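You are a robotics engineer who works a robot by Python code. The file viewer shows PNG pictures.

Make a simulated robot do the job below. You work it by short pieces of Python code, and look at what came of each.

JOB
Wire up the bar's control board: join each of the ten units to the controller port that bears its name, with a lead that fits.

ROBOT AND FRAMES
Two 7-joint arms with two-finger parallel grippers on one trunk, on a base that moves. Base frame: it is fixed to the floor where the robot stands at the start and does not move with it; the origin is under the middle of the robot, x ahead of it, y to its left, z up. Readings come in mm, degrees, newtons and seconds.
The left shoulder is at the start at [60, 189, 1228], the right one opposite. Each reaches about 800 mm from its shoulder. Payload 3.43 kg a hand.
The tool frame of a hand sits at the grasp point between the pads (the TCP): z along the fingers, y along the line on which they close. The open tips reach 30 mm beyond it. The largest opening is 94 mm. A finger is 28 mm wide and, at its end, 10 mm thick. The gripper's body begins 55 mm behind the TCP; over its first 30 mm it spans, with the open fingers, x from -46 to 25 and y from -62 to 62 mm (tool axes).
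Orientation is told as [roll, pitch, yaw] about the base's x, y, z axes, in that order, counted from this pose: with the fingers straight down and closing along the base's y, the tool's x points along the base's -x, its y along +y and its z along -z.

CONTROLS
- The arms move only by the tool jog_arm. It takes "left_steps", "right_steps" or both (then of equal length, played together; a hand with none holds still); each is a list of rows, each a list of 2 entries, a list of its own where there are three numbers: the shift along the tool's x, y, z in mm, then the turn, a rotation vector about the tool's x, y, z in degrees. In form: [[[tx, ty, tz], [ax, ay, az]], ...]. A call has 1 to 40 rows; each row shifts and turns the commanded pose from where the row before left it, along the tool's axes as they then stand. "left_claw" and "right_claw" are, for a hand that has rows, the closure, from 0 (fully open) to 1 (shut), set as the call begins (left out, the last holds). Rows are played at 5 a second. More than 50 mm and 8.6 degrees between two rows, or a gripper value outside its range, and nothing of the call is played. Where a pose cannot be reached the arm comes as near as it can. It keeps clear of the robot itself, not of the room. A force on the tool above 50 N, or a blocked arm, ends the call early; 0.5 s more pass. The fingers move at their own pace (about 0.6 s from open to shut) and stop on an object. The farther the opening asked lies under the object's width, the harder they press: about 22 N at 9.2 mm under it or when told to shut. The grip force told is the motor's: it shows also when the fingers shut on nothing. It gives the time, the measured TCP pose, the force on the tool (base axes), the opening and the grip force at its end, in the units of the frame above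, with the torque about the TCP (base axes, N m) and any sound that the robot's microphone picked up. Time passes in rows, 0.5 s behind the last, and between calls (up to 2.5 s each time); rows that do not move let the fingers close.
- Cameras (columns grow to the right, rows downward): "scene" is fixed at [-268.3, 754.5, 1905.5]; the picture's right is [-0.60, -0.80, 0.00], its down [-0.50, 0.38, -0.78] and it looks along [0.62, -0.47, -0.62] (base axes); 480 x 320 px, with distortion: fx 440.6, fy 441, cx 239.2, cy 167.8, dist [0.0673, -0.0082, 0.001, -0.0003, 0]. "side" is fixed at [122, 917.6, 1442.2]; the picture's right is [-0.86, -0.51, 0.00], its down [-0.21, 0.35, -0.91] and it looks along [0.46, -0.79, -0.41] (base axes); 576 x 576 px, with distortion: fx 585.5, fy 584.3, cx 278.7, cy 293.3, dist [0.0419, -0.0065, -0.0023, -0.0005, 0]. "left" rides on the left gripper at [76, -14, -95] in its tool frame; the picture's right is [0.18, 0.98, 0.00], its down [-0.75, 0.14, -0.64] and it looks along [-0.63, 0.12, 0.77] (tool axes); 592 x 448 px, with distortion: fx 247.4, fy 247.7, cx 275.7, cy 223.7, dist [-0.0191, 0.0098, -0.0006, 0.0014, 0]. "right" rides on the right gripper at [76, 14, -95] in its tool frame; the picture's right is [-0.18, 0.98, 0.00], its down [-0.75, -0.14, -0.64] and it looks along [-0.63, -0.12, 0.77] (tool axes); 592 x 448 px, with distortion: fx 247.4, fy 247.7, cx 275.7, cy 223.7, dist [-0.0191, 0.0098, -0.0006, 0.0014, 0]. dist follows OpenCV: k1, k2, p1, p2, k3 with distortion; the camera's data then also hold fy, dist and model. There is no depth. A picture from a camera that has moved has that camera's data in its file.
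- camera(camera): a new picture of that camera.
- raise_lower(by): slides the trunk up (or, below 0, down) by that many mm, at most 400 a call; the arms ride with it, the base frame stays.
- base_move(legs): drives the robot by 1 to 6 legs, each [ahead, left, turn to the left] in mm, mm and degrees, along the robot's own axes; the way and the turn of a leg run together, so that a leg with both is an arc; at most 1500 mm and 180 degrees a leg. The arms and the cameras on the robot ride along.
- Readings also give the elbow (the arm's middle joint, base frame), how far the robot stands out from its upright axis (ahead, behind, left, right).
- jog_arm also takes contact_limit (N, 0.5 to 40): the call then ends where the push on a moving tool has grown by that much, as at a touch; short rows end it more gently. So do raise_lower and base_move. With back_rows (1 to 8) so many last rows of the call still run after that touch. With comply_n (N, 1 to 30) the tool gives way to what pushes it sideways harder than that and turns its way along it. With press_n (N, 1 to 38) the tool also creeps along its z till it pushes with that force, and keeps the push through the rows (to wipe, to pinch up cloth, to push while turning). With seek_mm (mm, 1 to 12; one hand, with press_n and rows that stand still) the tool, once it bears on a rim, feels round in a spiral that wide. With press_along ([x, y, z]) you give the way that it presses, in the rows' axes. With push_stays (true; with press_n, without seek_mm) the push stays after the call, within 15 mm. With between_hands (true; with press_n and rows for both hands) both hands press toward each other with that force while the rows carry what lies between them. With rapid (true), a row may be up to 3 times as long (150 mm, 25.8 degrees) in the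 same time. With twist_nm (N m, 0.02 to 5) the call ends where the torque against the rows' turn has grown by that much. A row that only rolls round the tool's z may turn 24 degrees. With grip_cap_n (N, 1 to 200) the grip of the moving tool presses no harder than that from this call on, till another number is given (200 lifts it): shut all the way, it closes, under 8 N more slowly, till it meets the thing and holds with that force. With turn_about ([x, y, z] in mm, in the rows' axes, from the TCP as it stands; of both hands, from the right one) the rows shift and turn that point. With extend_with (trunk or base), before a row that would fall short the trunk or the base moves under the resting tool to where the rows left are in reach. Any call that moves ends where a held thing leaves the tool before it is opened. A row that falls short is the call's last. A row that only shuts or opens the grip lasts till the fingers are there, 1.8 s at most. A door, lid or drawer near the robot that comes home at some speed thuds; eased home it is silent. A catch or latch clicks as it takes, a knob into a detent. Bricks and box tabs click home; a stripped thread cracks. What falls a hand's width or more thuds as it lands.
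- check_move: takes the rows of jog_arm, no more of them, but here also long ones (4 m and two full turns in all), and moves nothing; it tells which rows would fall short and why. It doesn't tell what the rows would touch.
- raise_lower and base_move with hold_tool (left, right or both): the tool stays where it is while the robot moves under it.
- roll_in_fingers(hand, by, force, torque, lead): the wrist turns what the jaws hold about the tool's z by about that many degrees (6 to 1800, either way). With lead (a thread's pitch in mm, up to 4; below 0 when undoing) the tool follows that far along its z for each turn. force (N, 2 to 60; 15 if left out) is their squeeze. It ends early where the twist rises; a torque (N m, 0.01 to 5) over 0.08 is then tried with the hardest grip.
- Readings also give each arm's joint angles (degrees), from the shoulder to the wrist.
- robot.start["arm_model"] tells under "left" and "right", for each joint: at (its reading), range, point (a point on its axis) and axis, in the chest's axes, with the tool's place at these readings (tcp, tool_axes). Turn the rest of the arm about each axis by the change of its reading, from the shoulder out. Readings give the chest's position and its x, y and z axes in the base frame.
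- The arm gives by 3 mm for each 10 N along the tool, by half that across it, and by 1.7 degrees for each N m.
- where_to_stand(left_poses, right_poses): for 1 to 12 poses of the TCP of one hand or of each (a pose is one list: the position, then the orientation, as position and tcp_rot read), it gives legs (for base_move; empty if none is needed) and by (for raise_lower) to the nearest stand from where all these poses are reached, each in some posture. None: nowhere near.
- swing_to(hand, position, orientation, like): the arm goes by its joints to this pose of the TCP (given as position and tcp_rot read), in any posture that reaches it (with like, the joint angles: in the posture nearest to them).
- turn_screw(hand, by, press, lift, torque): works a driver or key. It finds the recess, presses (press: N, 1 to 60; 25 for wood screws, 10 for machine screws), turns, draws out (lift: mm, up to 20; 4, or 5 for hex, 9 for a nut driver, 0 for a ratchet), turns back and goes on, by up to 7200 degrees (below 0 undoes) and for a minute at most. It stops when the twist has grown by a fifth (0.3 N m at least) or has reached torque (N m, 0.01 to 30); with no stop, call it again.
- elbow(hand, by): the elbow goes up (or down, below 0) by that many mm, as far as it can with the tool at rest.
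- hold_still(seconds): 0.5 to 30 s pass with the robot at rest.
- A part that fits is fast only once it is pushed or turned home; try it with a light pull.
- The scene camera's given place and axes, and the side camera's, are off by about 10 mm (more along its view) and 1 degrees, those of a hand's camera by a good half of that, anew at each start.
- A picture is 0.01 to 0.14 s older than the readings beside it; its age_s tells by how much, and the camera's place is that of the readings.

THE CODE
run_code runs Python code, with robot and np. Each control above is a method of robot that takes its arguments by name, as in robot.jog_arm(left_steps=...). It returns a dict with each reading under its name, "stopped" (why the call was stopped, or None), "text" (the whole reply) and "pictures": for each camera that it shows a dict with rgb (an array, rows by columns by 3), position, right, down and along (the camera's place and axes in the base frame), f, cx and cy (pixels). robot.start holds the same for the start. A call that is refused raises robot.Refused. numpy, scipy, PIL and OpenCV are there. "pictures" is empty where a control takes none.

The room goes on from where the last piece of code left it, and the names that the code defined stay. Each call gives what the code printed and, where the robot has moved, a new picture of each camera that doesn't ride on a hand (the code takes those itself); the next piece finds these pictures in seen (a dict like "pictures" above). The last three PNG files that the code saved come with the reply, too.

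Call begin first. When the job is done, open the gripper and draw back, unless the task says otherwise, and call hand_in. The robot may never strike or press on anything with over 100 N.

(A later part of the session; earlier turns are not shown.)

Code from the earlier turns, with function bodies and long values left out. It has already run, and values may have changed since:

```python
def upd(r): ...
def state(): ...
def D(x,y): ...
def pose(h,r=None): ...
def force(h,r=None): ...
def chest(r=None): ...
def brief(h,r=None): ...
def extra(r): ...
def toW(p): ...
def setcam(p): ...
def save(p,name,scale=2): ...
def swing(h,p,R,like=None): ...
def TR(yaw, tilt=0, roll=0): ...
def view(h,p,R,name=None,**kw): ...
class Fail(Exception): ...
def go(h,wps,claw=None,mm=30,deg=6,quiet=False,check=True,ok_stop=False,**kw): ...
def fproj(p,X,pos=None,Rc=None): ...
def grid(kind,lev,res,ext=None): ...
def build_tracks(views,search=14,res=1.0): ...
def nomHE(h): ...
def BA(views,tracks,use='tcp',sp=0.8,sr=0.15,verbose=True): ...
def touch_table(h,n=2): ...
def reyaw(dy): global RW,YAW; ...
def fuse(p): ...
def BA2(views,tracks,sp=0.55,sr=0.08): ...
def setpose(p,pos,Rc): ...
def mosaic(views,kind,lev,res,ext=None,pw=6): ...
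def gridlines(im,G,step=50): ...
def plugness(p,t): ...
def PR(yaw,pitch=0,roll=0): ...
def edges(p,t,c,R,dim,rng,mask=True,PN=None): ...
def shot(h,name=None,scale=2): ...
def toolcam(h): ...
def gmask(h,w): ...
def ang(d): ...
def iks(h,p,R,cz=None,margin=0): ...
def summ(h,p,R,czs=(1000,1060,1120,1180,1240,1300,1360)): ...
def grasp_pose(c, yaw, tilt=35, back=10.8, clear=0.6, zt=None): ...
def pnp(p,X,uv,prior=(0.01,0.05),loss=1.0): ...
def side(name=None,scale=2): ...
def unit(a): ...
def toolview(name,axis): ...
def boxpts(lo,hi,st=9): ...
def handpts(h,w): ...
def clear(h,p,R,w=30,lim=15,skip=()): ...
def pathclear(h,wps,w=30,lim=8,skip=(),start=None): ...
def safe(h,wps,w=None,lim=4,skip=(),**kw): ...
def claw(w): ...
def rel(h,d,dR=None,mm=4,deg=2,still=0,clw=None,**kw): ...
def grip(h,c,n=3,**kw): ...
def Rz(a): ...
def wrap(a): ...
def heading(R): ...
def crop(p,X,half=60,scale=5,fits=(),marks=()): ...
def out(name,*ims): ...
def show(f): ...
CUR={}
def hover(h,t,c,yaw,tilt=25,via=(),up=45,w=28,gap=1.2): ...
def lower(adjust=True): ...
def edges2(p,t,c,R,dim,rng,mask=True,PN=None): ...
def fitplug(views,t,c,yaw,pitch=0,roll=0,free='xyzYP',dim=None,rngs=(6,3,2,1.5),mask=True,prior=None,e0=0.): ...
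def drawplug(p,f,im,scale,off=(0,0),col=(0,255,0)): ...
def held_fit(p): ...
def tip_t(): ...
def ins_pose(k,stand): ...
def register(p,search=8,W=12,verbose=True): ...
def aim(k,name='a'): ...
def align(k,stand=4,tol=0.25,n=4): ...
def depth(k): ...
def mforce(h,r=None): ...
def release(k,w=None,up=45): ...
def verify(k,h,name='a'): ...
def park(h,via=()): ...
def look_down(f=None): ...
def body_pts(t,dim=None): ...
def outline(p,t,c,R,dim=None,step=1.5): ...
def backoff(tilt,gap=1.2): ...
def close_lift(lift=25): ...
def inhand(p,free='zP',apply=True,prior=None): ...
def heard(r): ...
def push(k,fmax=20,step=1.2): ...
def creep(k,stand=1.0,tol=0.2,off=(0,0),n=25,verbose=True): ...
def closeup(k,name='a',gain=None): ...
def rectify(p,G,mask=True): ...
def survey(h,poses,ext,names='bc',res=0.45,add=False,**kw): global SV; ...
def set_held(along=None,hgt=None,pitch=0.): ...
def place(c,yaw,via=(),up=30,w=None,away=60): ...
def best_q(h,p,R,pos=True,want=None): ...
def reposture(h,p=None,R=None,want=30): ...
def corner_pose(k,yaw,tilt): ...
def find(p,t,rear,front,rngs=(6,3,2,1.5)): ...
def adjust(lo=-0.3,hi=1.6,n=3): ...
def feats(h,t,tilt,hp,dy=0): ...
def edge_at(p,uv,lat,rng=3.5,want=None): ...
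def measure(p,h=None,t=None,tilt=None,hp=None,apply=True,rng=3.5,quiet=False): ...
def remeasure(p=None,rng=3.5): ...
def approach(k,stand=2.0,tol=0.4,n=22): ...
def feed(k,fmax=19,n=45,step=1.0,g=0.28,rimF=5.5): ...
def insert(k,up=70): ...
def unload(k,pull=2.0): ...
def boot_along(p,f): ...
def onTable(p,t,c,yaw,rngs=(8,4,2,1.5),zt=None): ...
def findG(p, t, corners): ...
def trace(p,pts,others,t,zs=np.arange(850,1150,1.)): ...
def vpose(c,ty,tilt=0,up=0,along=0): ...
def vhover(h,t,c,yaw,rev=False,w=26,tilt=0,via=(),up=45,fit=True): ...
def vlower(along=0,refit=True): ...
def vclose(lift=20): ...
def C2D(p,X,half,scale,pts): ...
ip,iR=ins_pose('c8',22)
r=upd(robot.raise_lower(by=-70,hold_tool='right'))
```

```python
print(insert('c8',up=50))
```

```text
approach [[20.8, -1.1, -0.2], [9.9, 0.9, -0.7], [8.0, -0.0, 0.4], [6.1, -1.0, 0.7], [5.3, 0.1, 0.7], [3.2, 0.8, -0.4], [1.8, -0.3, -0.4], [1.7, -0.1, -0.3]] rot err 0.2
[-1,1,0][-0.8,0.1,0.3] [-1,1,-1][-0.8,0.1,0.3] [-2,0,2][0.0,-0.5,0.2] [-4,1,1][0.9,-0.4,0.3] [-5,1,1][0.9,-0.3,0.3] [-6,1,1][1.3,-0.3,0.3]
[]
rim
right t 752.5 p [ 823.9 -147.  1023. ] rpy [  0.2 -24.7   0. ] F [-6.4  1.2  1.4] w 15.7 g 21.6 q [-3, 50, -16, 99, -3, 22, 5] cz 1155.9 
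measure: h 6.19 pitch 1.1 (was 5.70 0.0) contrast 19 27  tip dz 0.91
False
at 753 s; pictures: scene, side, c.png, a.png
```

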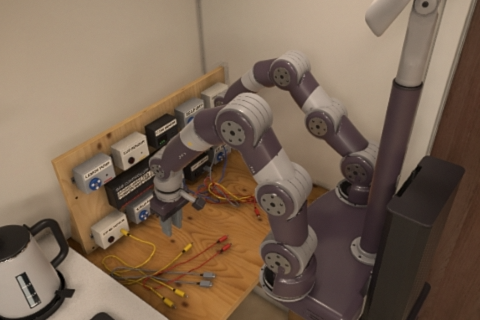

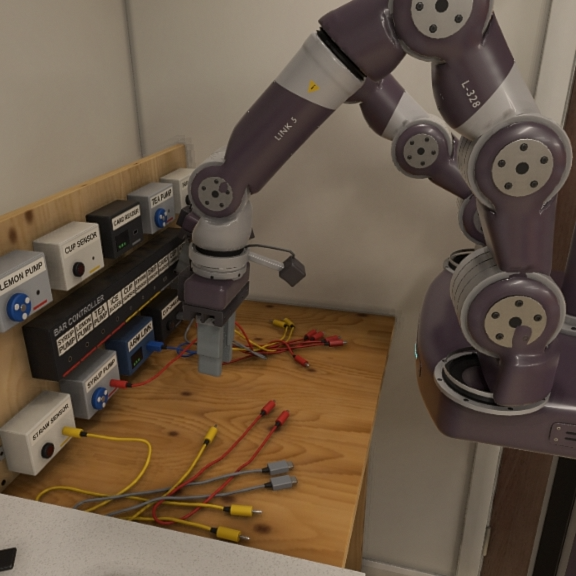

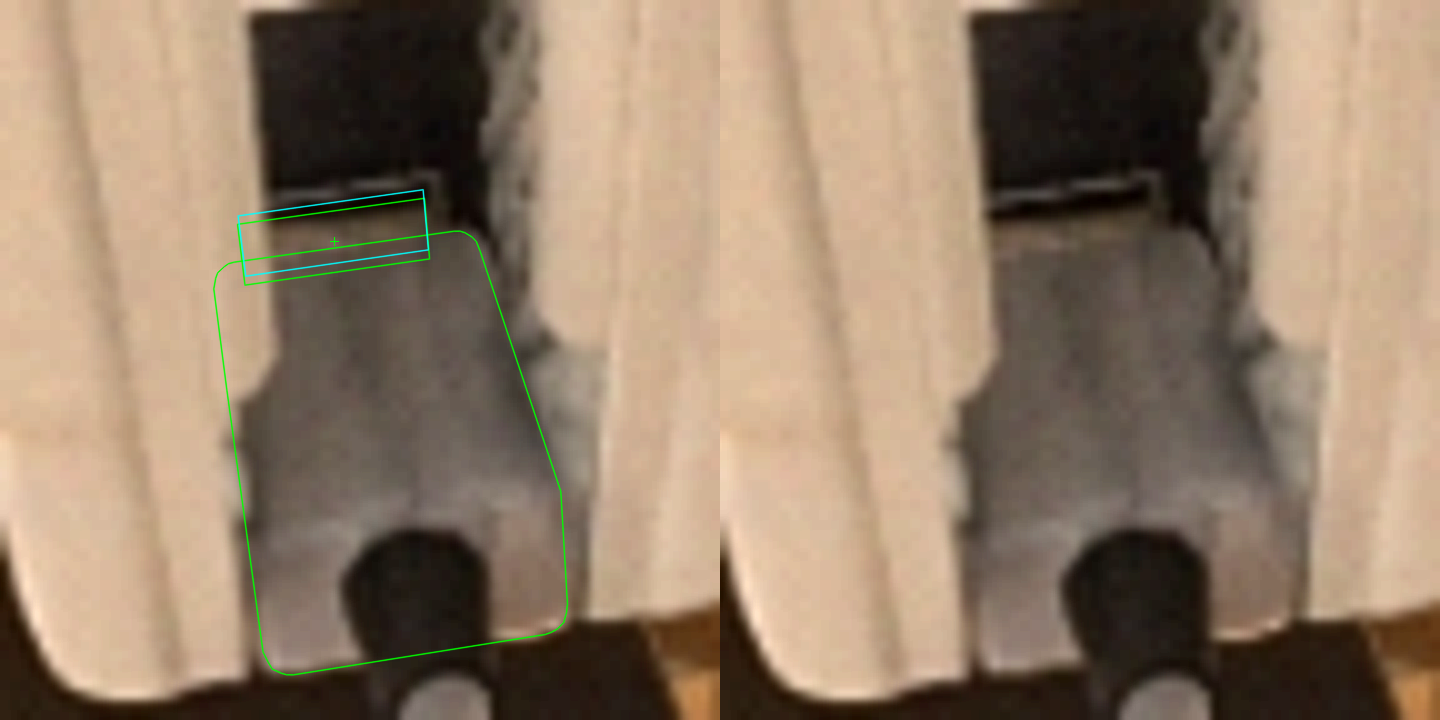

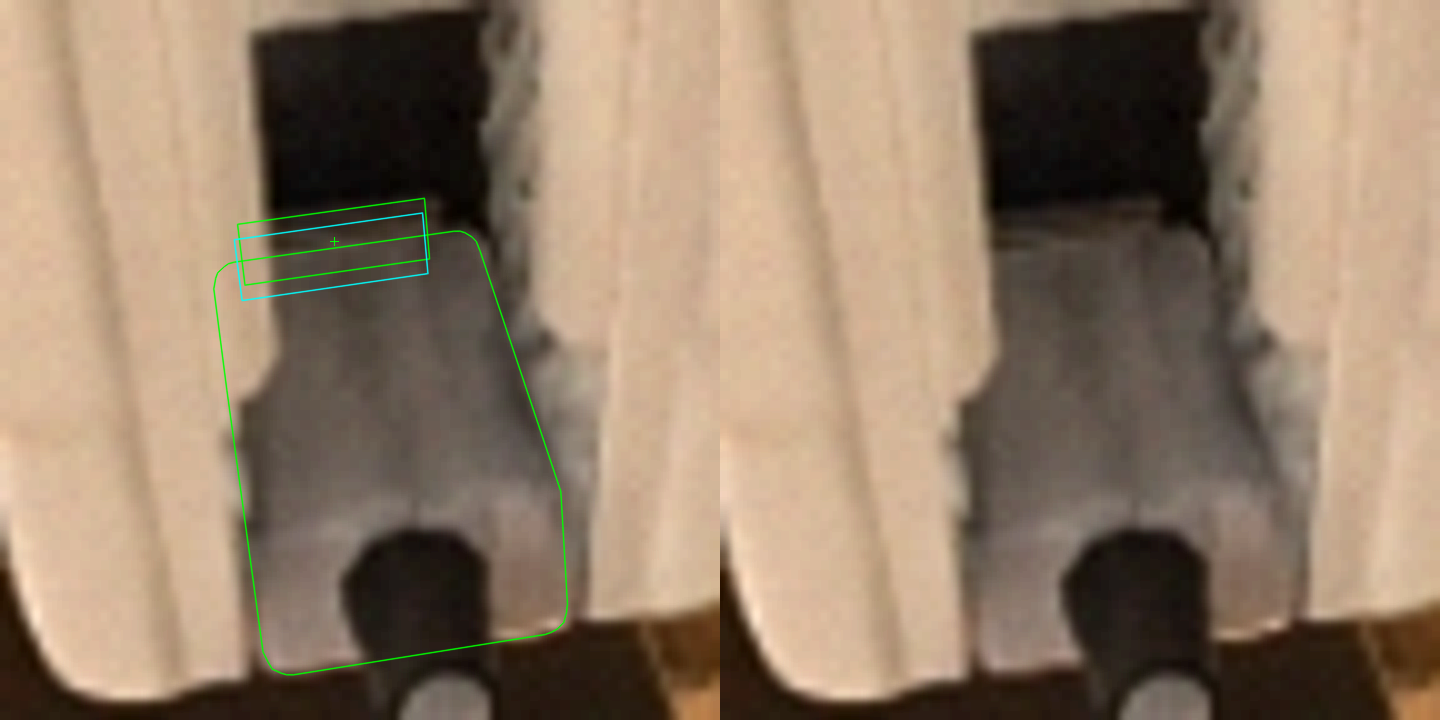

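```python
rel('right',[-3,0,0],still=2);print(mforce('right').round(1),depth('c8').round(2))
CUR['ct'][1]-=0.6   # tip sits a little right of the model
print(CUR['ct'],(CUR['Rt'].T@[0,1,0]).round(2))
approach('c8',stand=1.5,tol=0.3);closeup('c8','c');res=feed('c8');print(res);closeup('c8','a')
```

```text
[ 0.6  1.  -0. ] [ 0.54 -0.29  0.3 ]
[ 0.25 -0.3  30.12] [0. 1. 0.]
approach [[-0.5, 0.9, -0.3], [-0.2, 0.8, -0.3], [-0.1, 0.8, -0.3], [-0.1, 0.3, -0.2]] rot err 0.3
[-3,0,3][0.2,-0.2,0.2] [-5,0,2][1.1,0.1,0.3] [-7,-1,0][1.4,0.1,0.3]
[]
rim
at 758 s; pictures: scene, side, c.png, a.png
```

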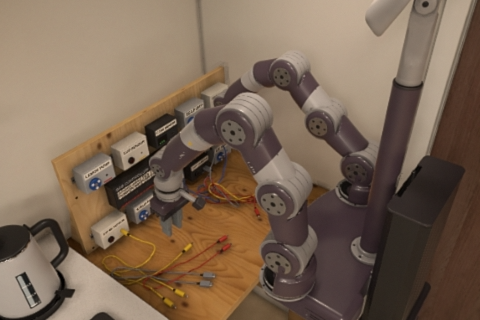

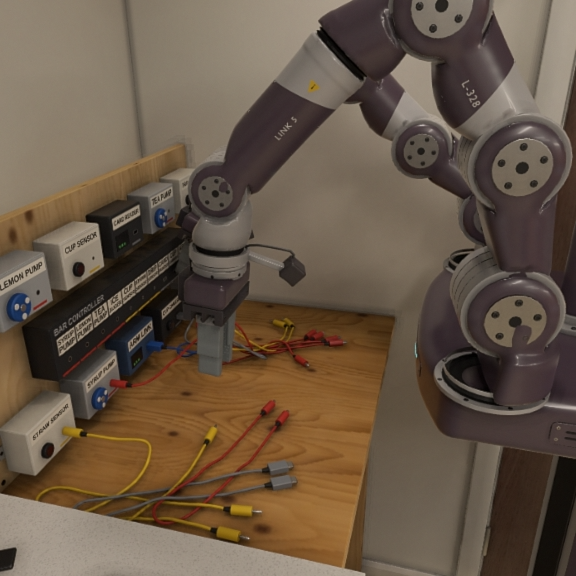

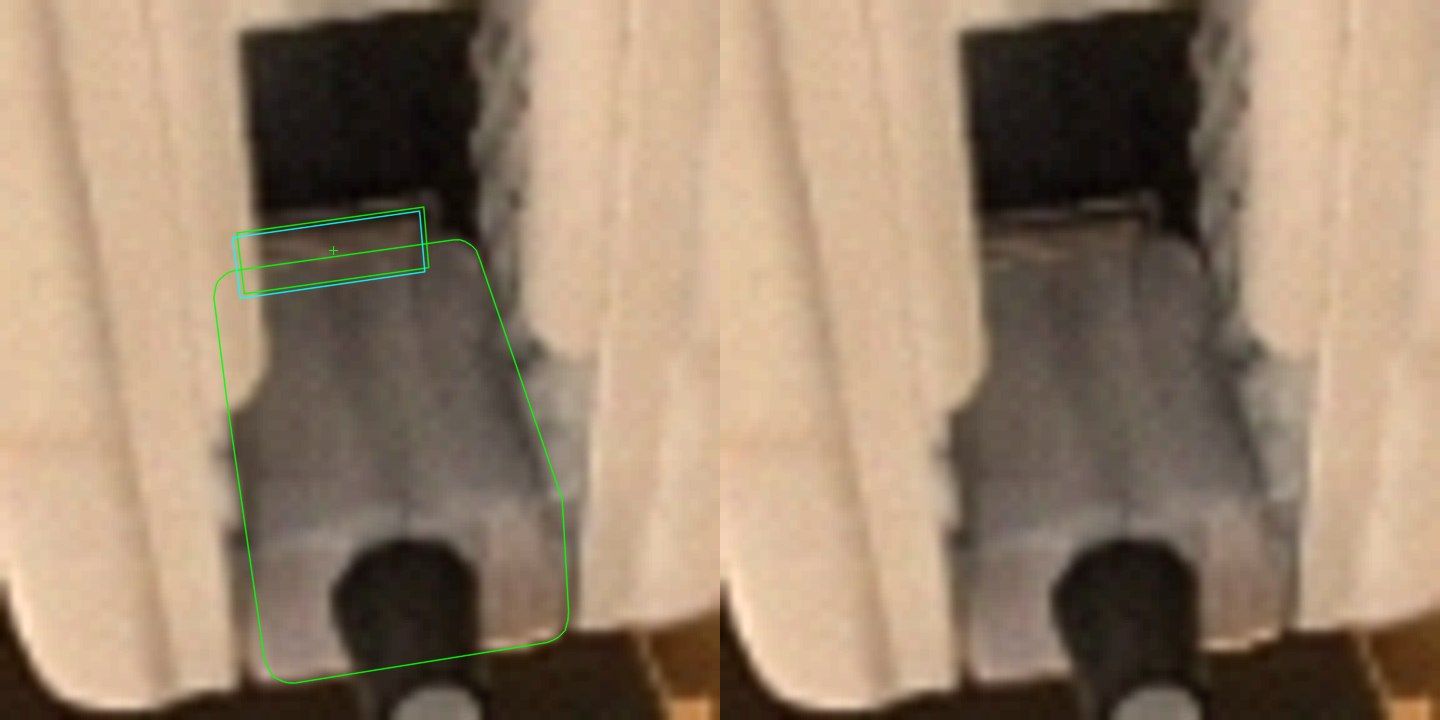

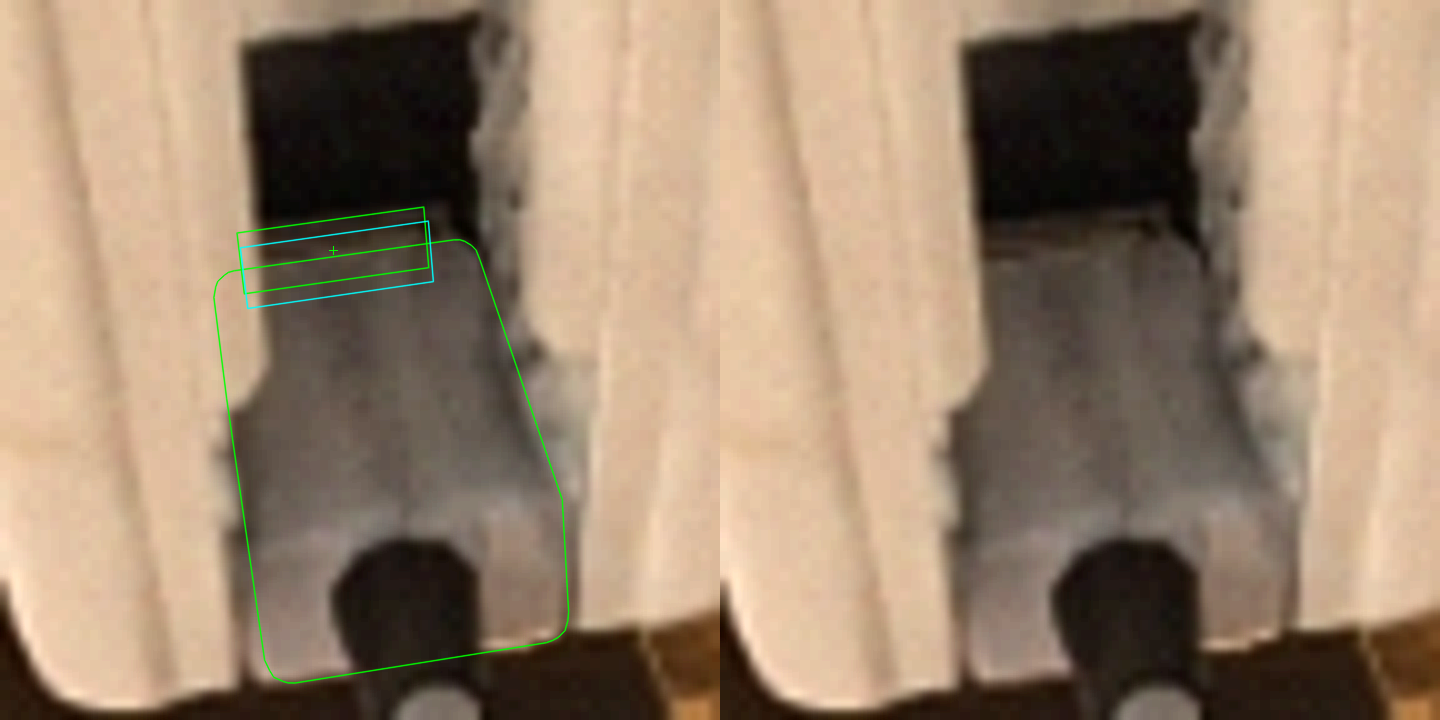

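```python
rel('right',[-5,0,0],still=2);print(mforce('right').round(1),depth('c8').round(2))
set_held(12.5,5.6,-1.8);CUR['ct'][1]=0.0
approach('c8',stand=1.5,tol=0.3);closeup('c8','c');res=feed('c8',rimF=8.5);print(res);closeup('c8','a')
```

```text
[ 0.  -0.6 -1.7] [-1.55  1.34  1.63]
approach [[1.6, -1.6, -0.8], [1.2, -0.9, 0.0], [1.5, 0.1, -0.0]] rot err 2.0
[-1,1,-1][-0.9,-1.0,-0.0] [0,0,-1][-1.1,-0.7,-0.0] [-2,0,0][-0.6,-0.5,-0.1] [-2,0,1][0.0,-0.3,-0.1] [-3,0,1][0.5,-0.3,-0.1] [-5,0,1][1.1,-0.2,-0.0] [-5,0,1][1.1,-0.2,-0.0] [-6,0,0][2.1,-0.2,-0.0] [-8,0,0][2.5,-0.2,-0.0] [-10,1,0][3.2,-0.2,-0.1] [-10,1,0][3.2,-0.3,-0.1] [-12,1,0][3.9,-0.3,-0.1] [-9,0,0][6.5,-0.3,-0.1]SNAP [-9,-1,0][6.9,-0.3,-0.2] [-9,-1,0][7.2,-0.2,-0.2] [-10,0,0][7.7,-0.2,-0.2] [-11,1,0][7.7,-0.2,-0.2] [-14,2,-1][7.7,-0.2,-0.2] [-16,0,0][7.7,-0.2,-0.2]
['heard: snap']
snap
at 778 s; pictures: scene, side, c.png, a.png
```

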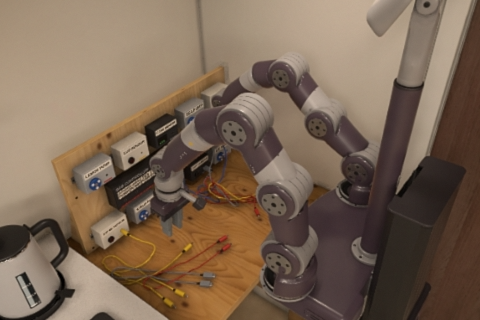

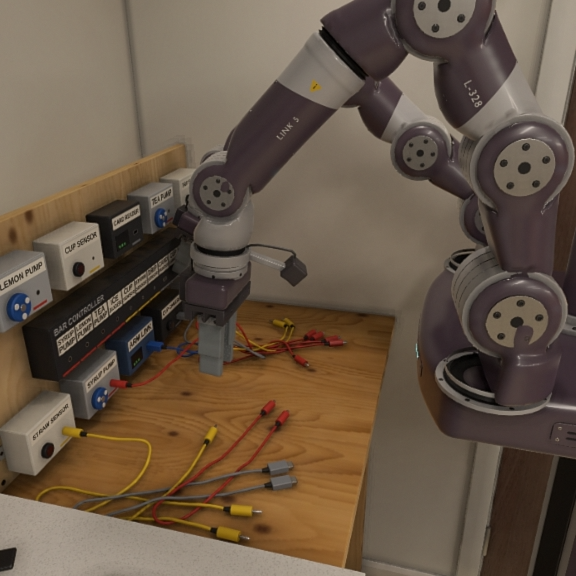

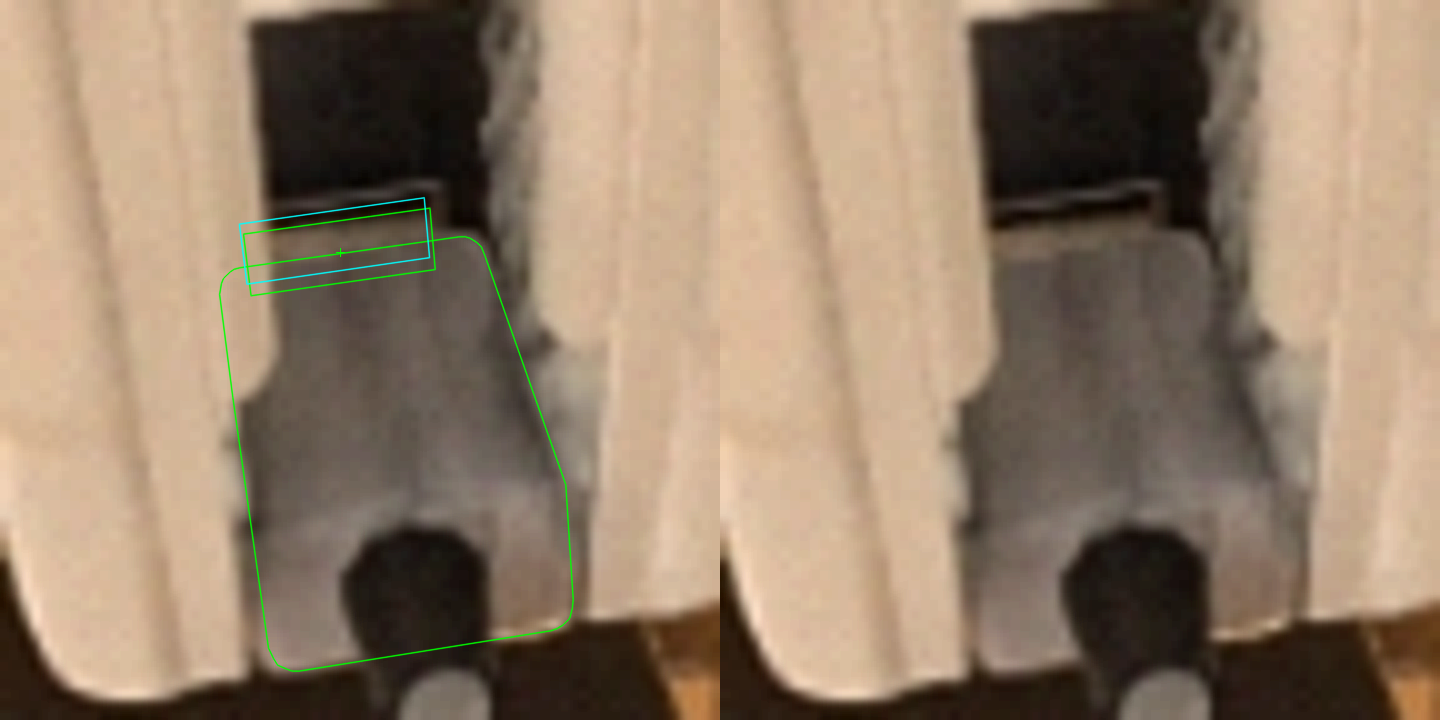

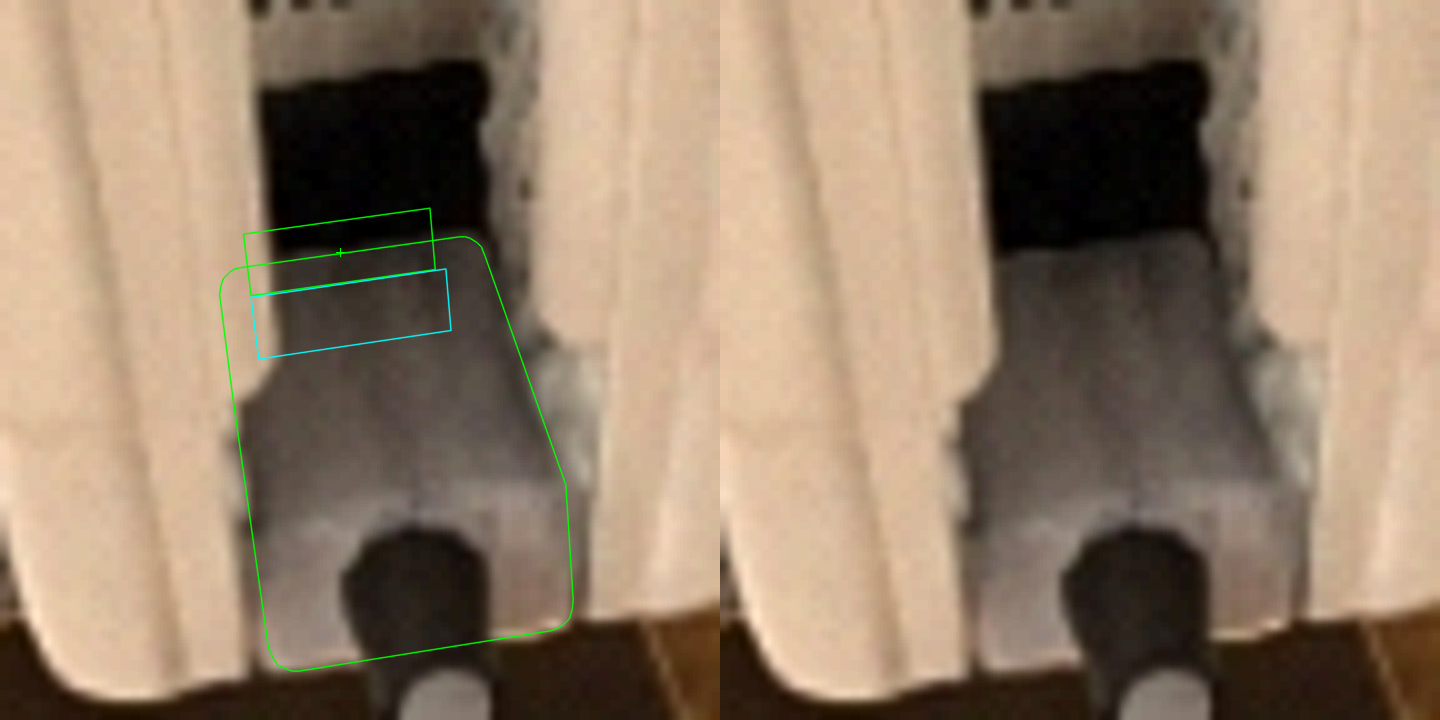

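```python
unload('c8');p=release('c8',up=50)
def insert(k,up=70,rimF=None):
    approach(k);closeup(k,'c');res=feed(k,rimF=rimF or (8.5 if CUR['t']=='G' else 6));print(res);brief(CUR['h'])
    if res!='snap': closeup(k);measure(CUR['pic'],apply=False);return False
    unload(k);release(k,up=up);return True
```

```text
pull test [ 2.7 -0.  -0. ] depth [ 7.75 -0.15 -0.12] was [ 7.69 -0.18 -0.19] []
right t 784.9 p [ 830.6 -144.9 1024.2] rpy [  0.2 -25.2  -0.1] F [-0.2 -0.7  0.2] w 26.0 g 0.2 q [-3, 51, -16, 98, -3, 22, 6] cz 1156.3 
right t 788.8 p [ 792.9 -145.5 1072.6] rpy [  0.2 -25.2  -0.1] F [0.  0.8 0. ] w 26.0 g 0.1 q [-4, 40, -16, 107, -3, 24, 6] cz 1156.4 
register n 106 med 0.09 dtcp [ 0.83 -0.27  0.7 ] drot [0.03 0.06 0.  ]
seat gap None
at 789 s; pictures: scene, side, a.png, b.png
```

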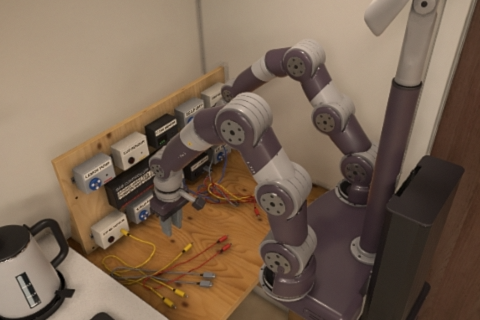

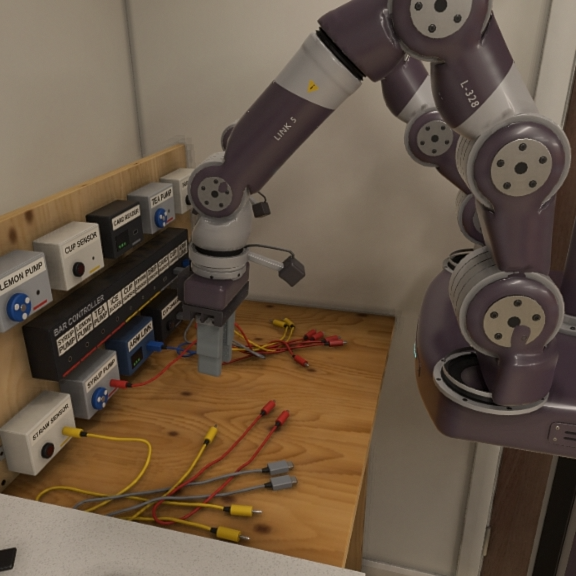

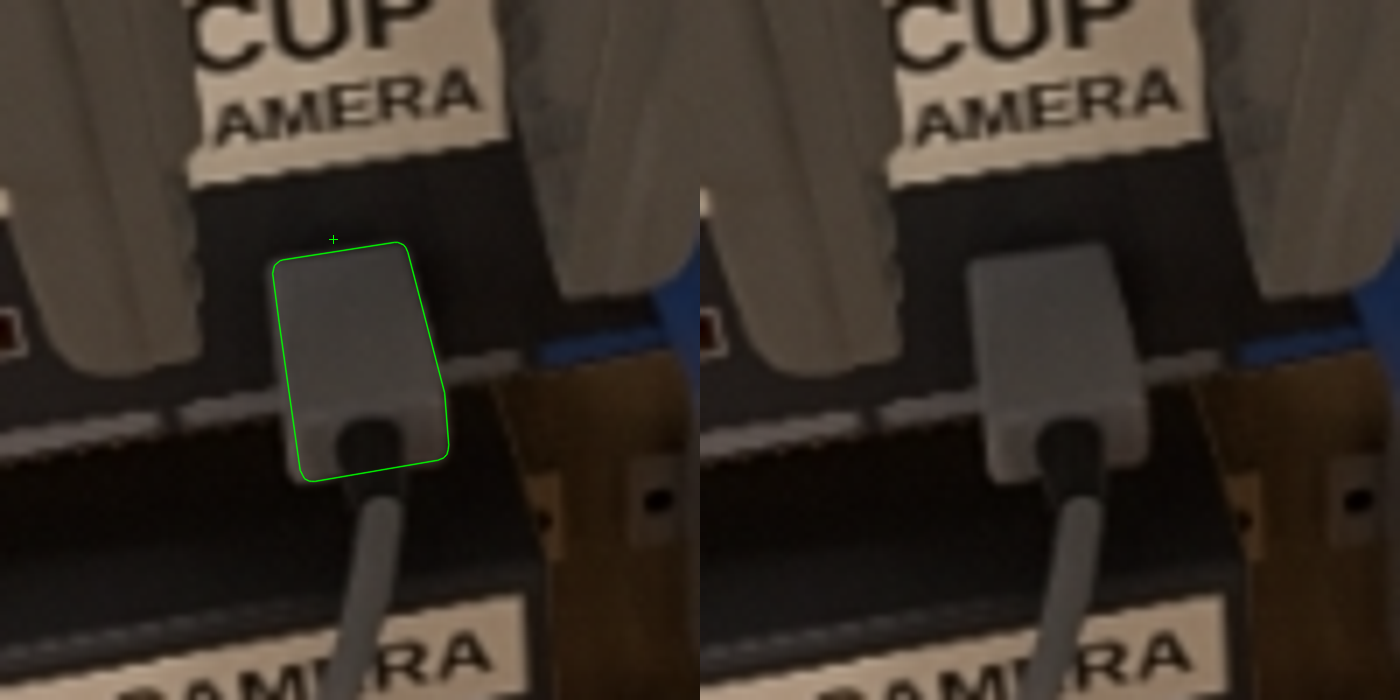

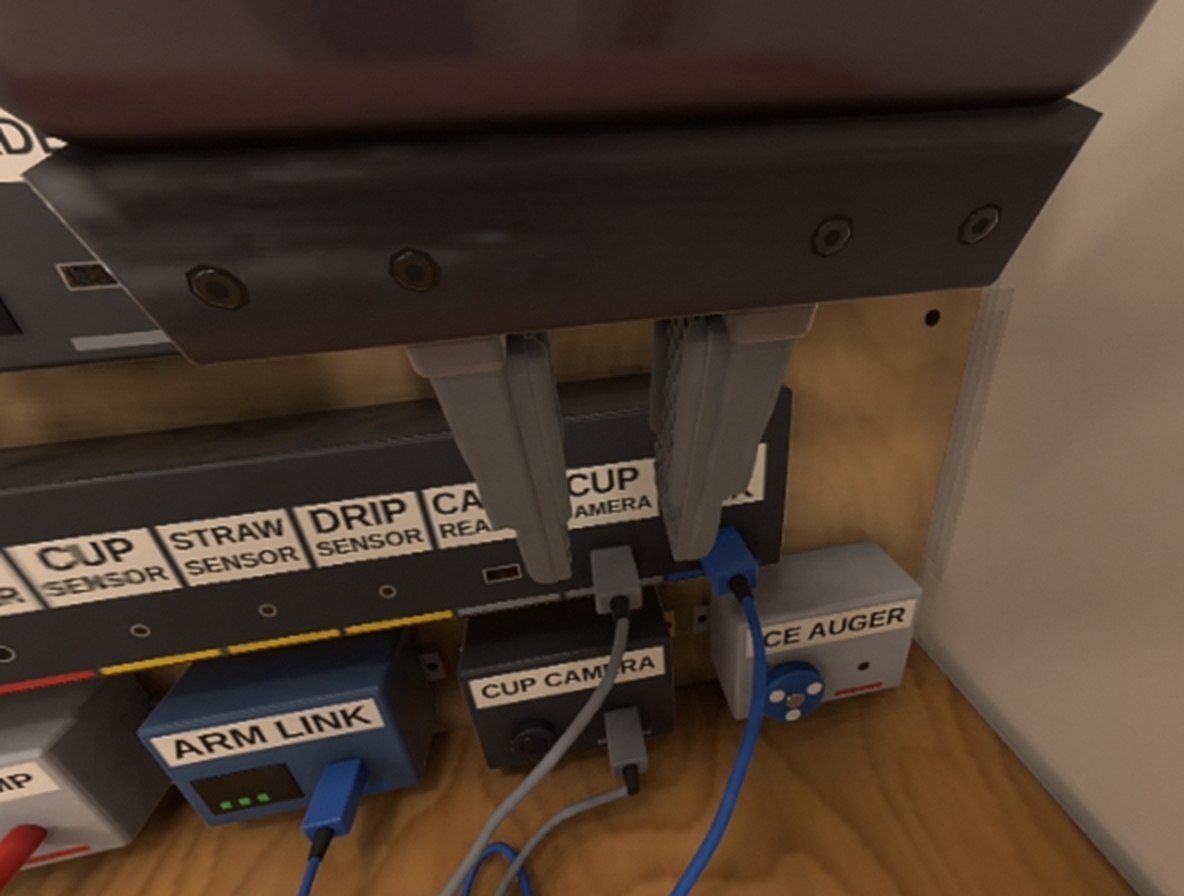

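```python
safe('right',[((700,-130,1080),TR(0,10))],quiet=True)
r=upd(robot.raise_lower(by=65,hold_tool='right'));brief('right')
survey('right',[((680,-60,1040),TR(0,3)),((580,-70,1010),TR(0,0)),((590,-190,1010),TR(0,0))],(440,870,-345,150),names='bc')
```

```text
right t 792.2 p [ 698.2 -131.2 1080.9] rpy [-0.2 -9.8 -0.1] F [ 0.9  0.1 -0.4] w 26.0 g 0.2 q [-6, 36, -11, 117, -3, 28, 8] cz 1216.2 
[350, 351, 352]
right t 797.6 p [ 591.  -189.9 1013.3] rpy [ 0.2 -0.1  0.2] F [-0.5 -0.2 -1. ] w 94.2 g 0.0 q [3, 32, 0, 131, 1, 17, -4] cz 1216.2
at 798 s; pictures: scene, side, b.png, c.png, a.png
```

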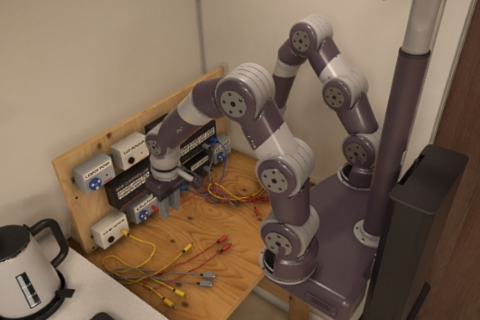

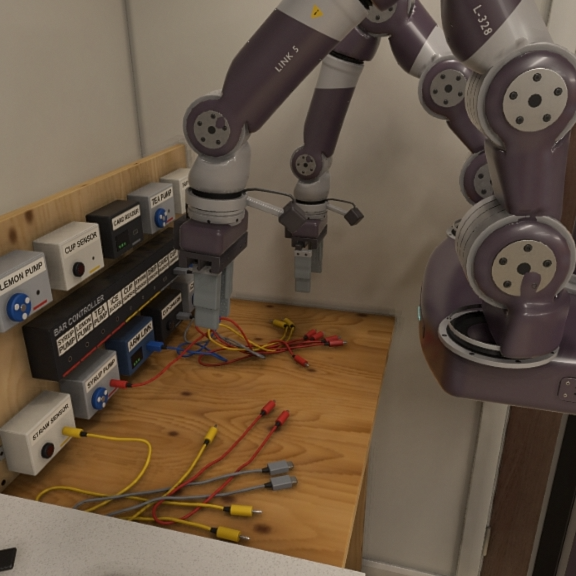

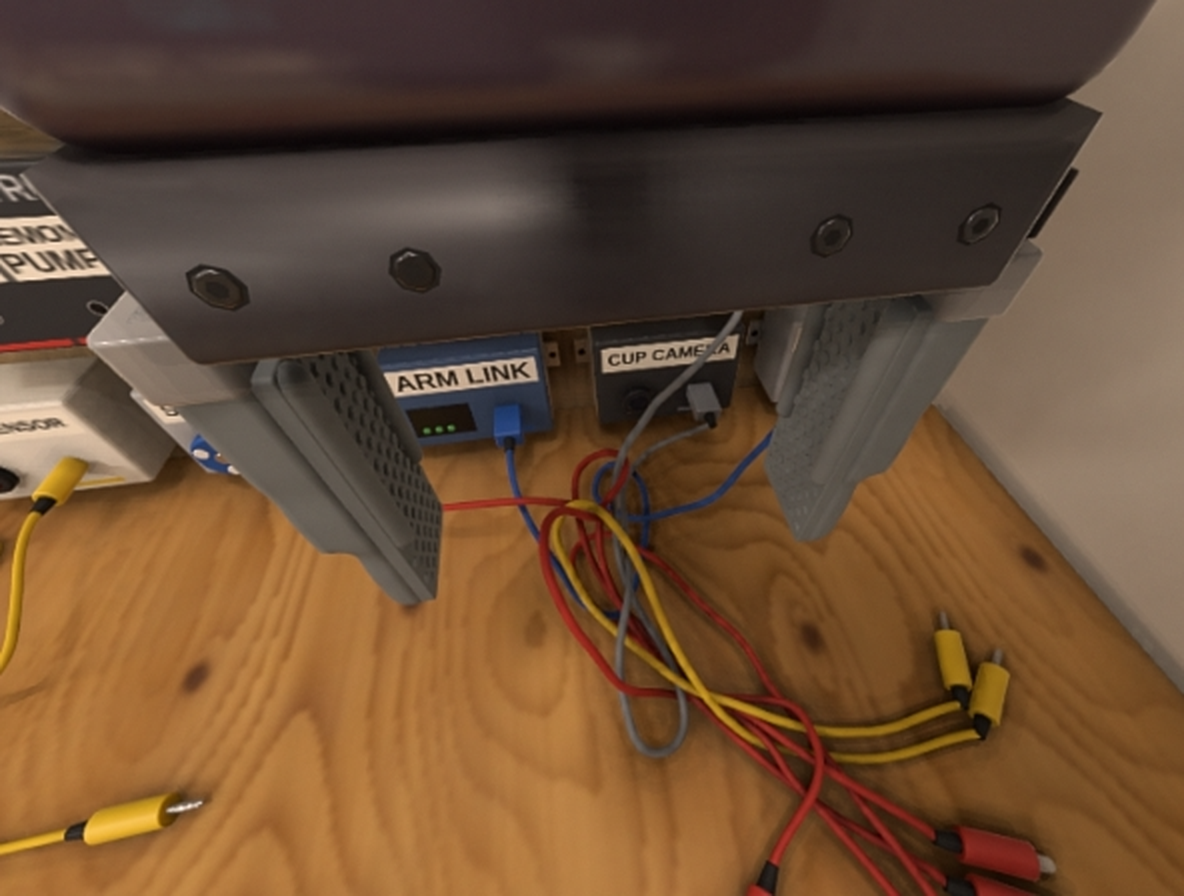

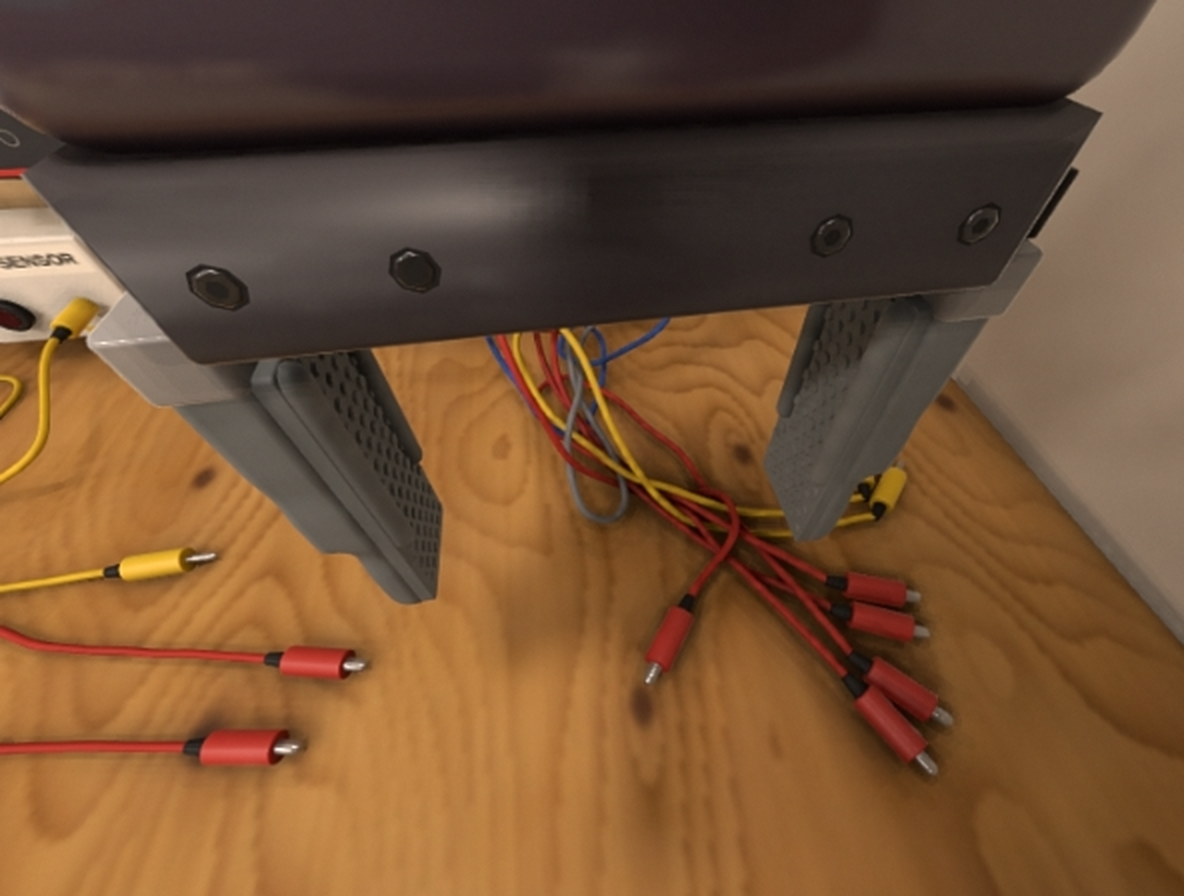

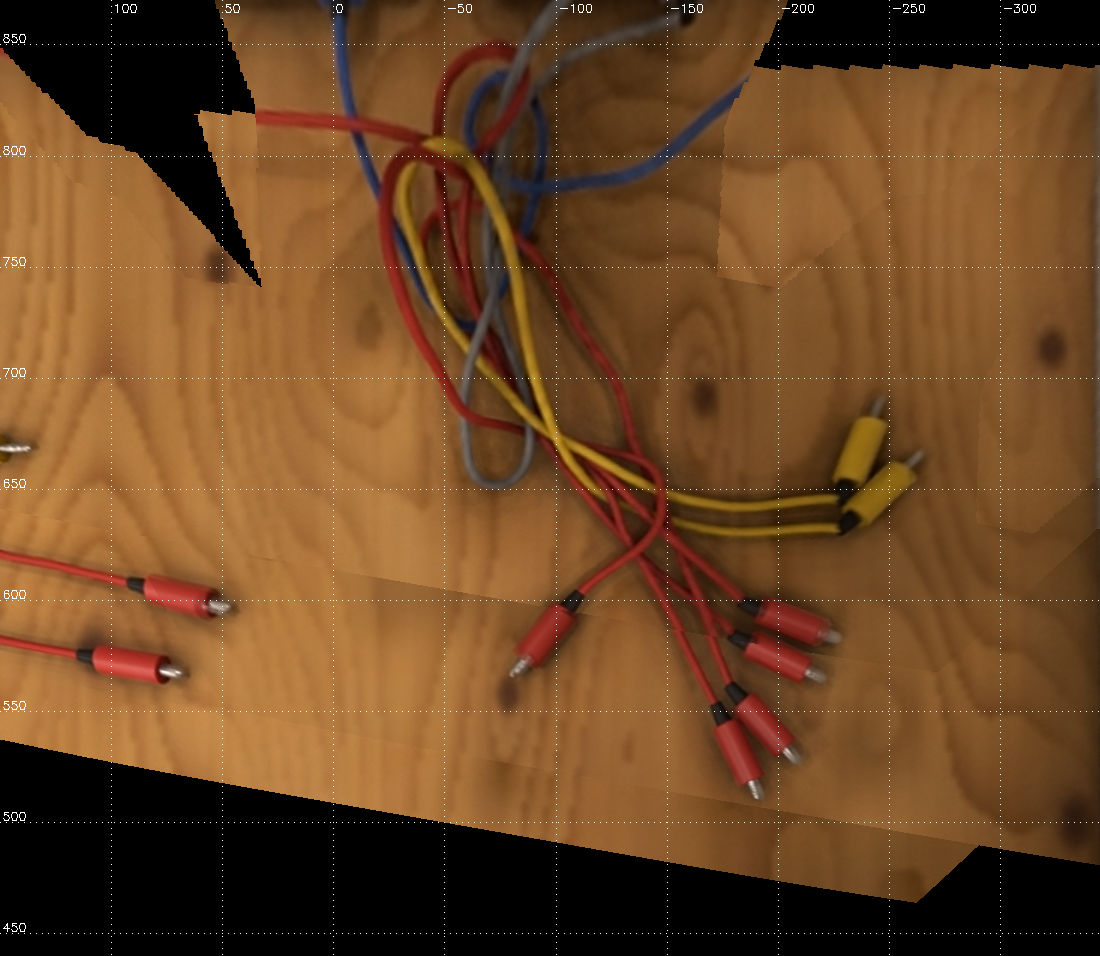

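```python
safe('right',[((680,-115,960),TR(0,0))],claw=0,quiet=True);state();p1=shot('right')
safe('right',[((745,-65,1000),TR(0,0))],claw=0,quiet=True);state();p2=shot('right')
out('a',crop(p1,[660,-115,858],150,4));out('b',crop(p2,[760,-60,880],130,5))
safe('right',[((700,-20,985),TR(-35,20))],claw=0,quiet=True);state();p3=shot('right');out('c',crop(p3,[750,-65,890],130,5));brief('right')
```

```text
right t 804.1 p [702.7 -21.3 981.6] rpy [  0.3 -20.1 -34.7] F [-0.6 -0.6 -0.7] w 94.2 g 0.0 q [-28, 47, 3, 104, -48, 24, 106] cz 1215.6
at 804 s; pictures: scene, side, a.png, b.png, c.png
```

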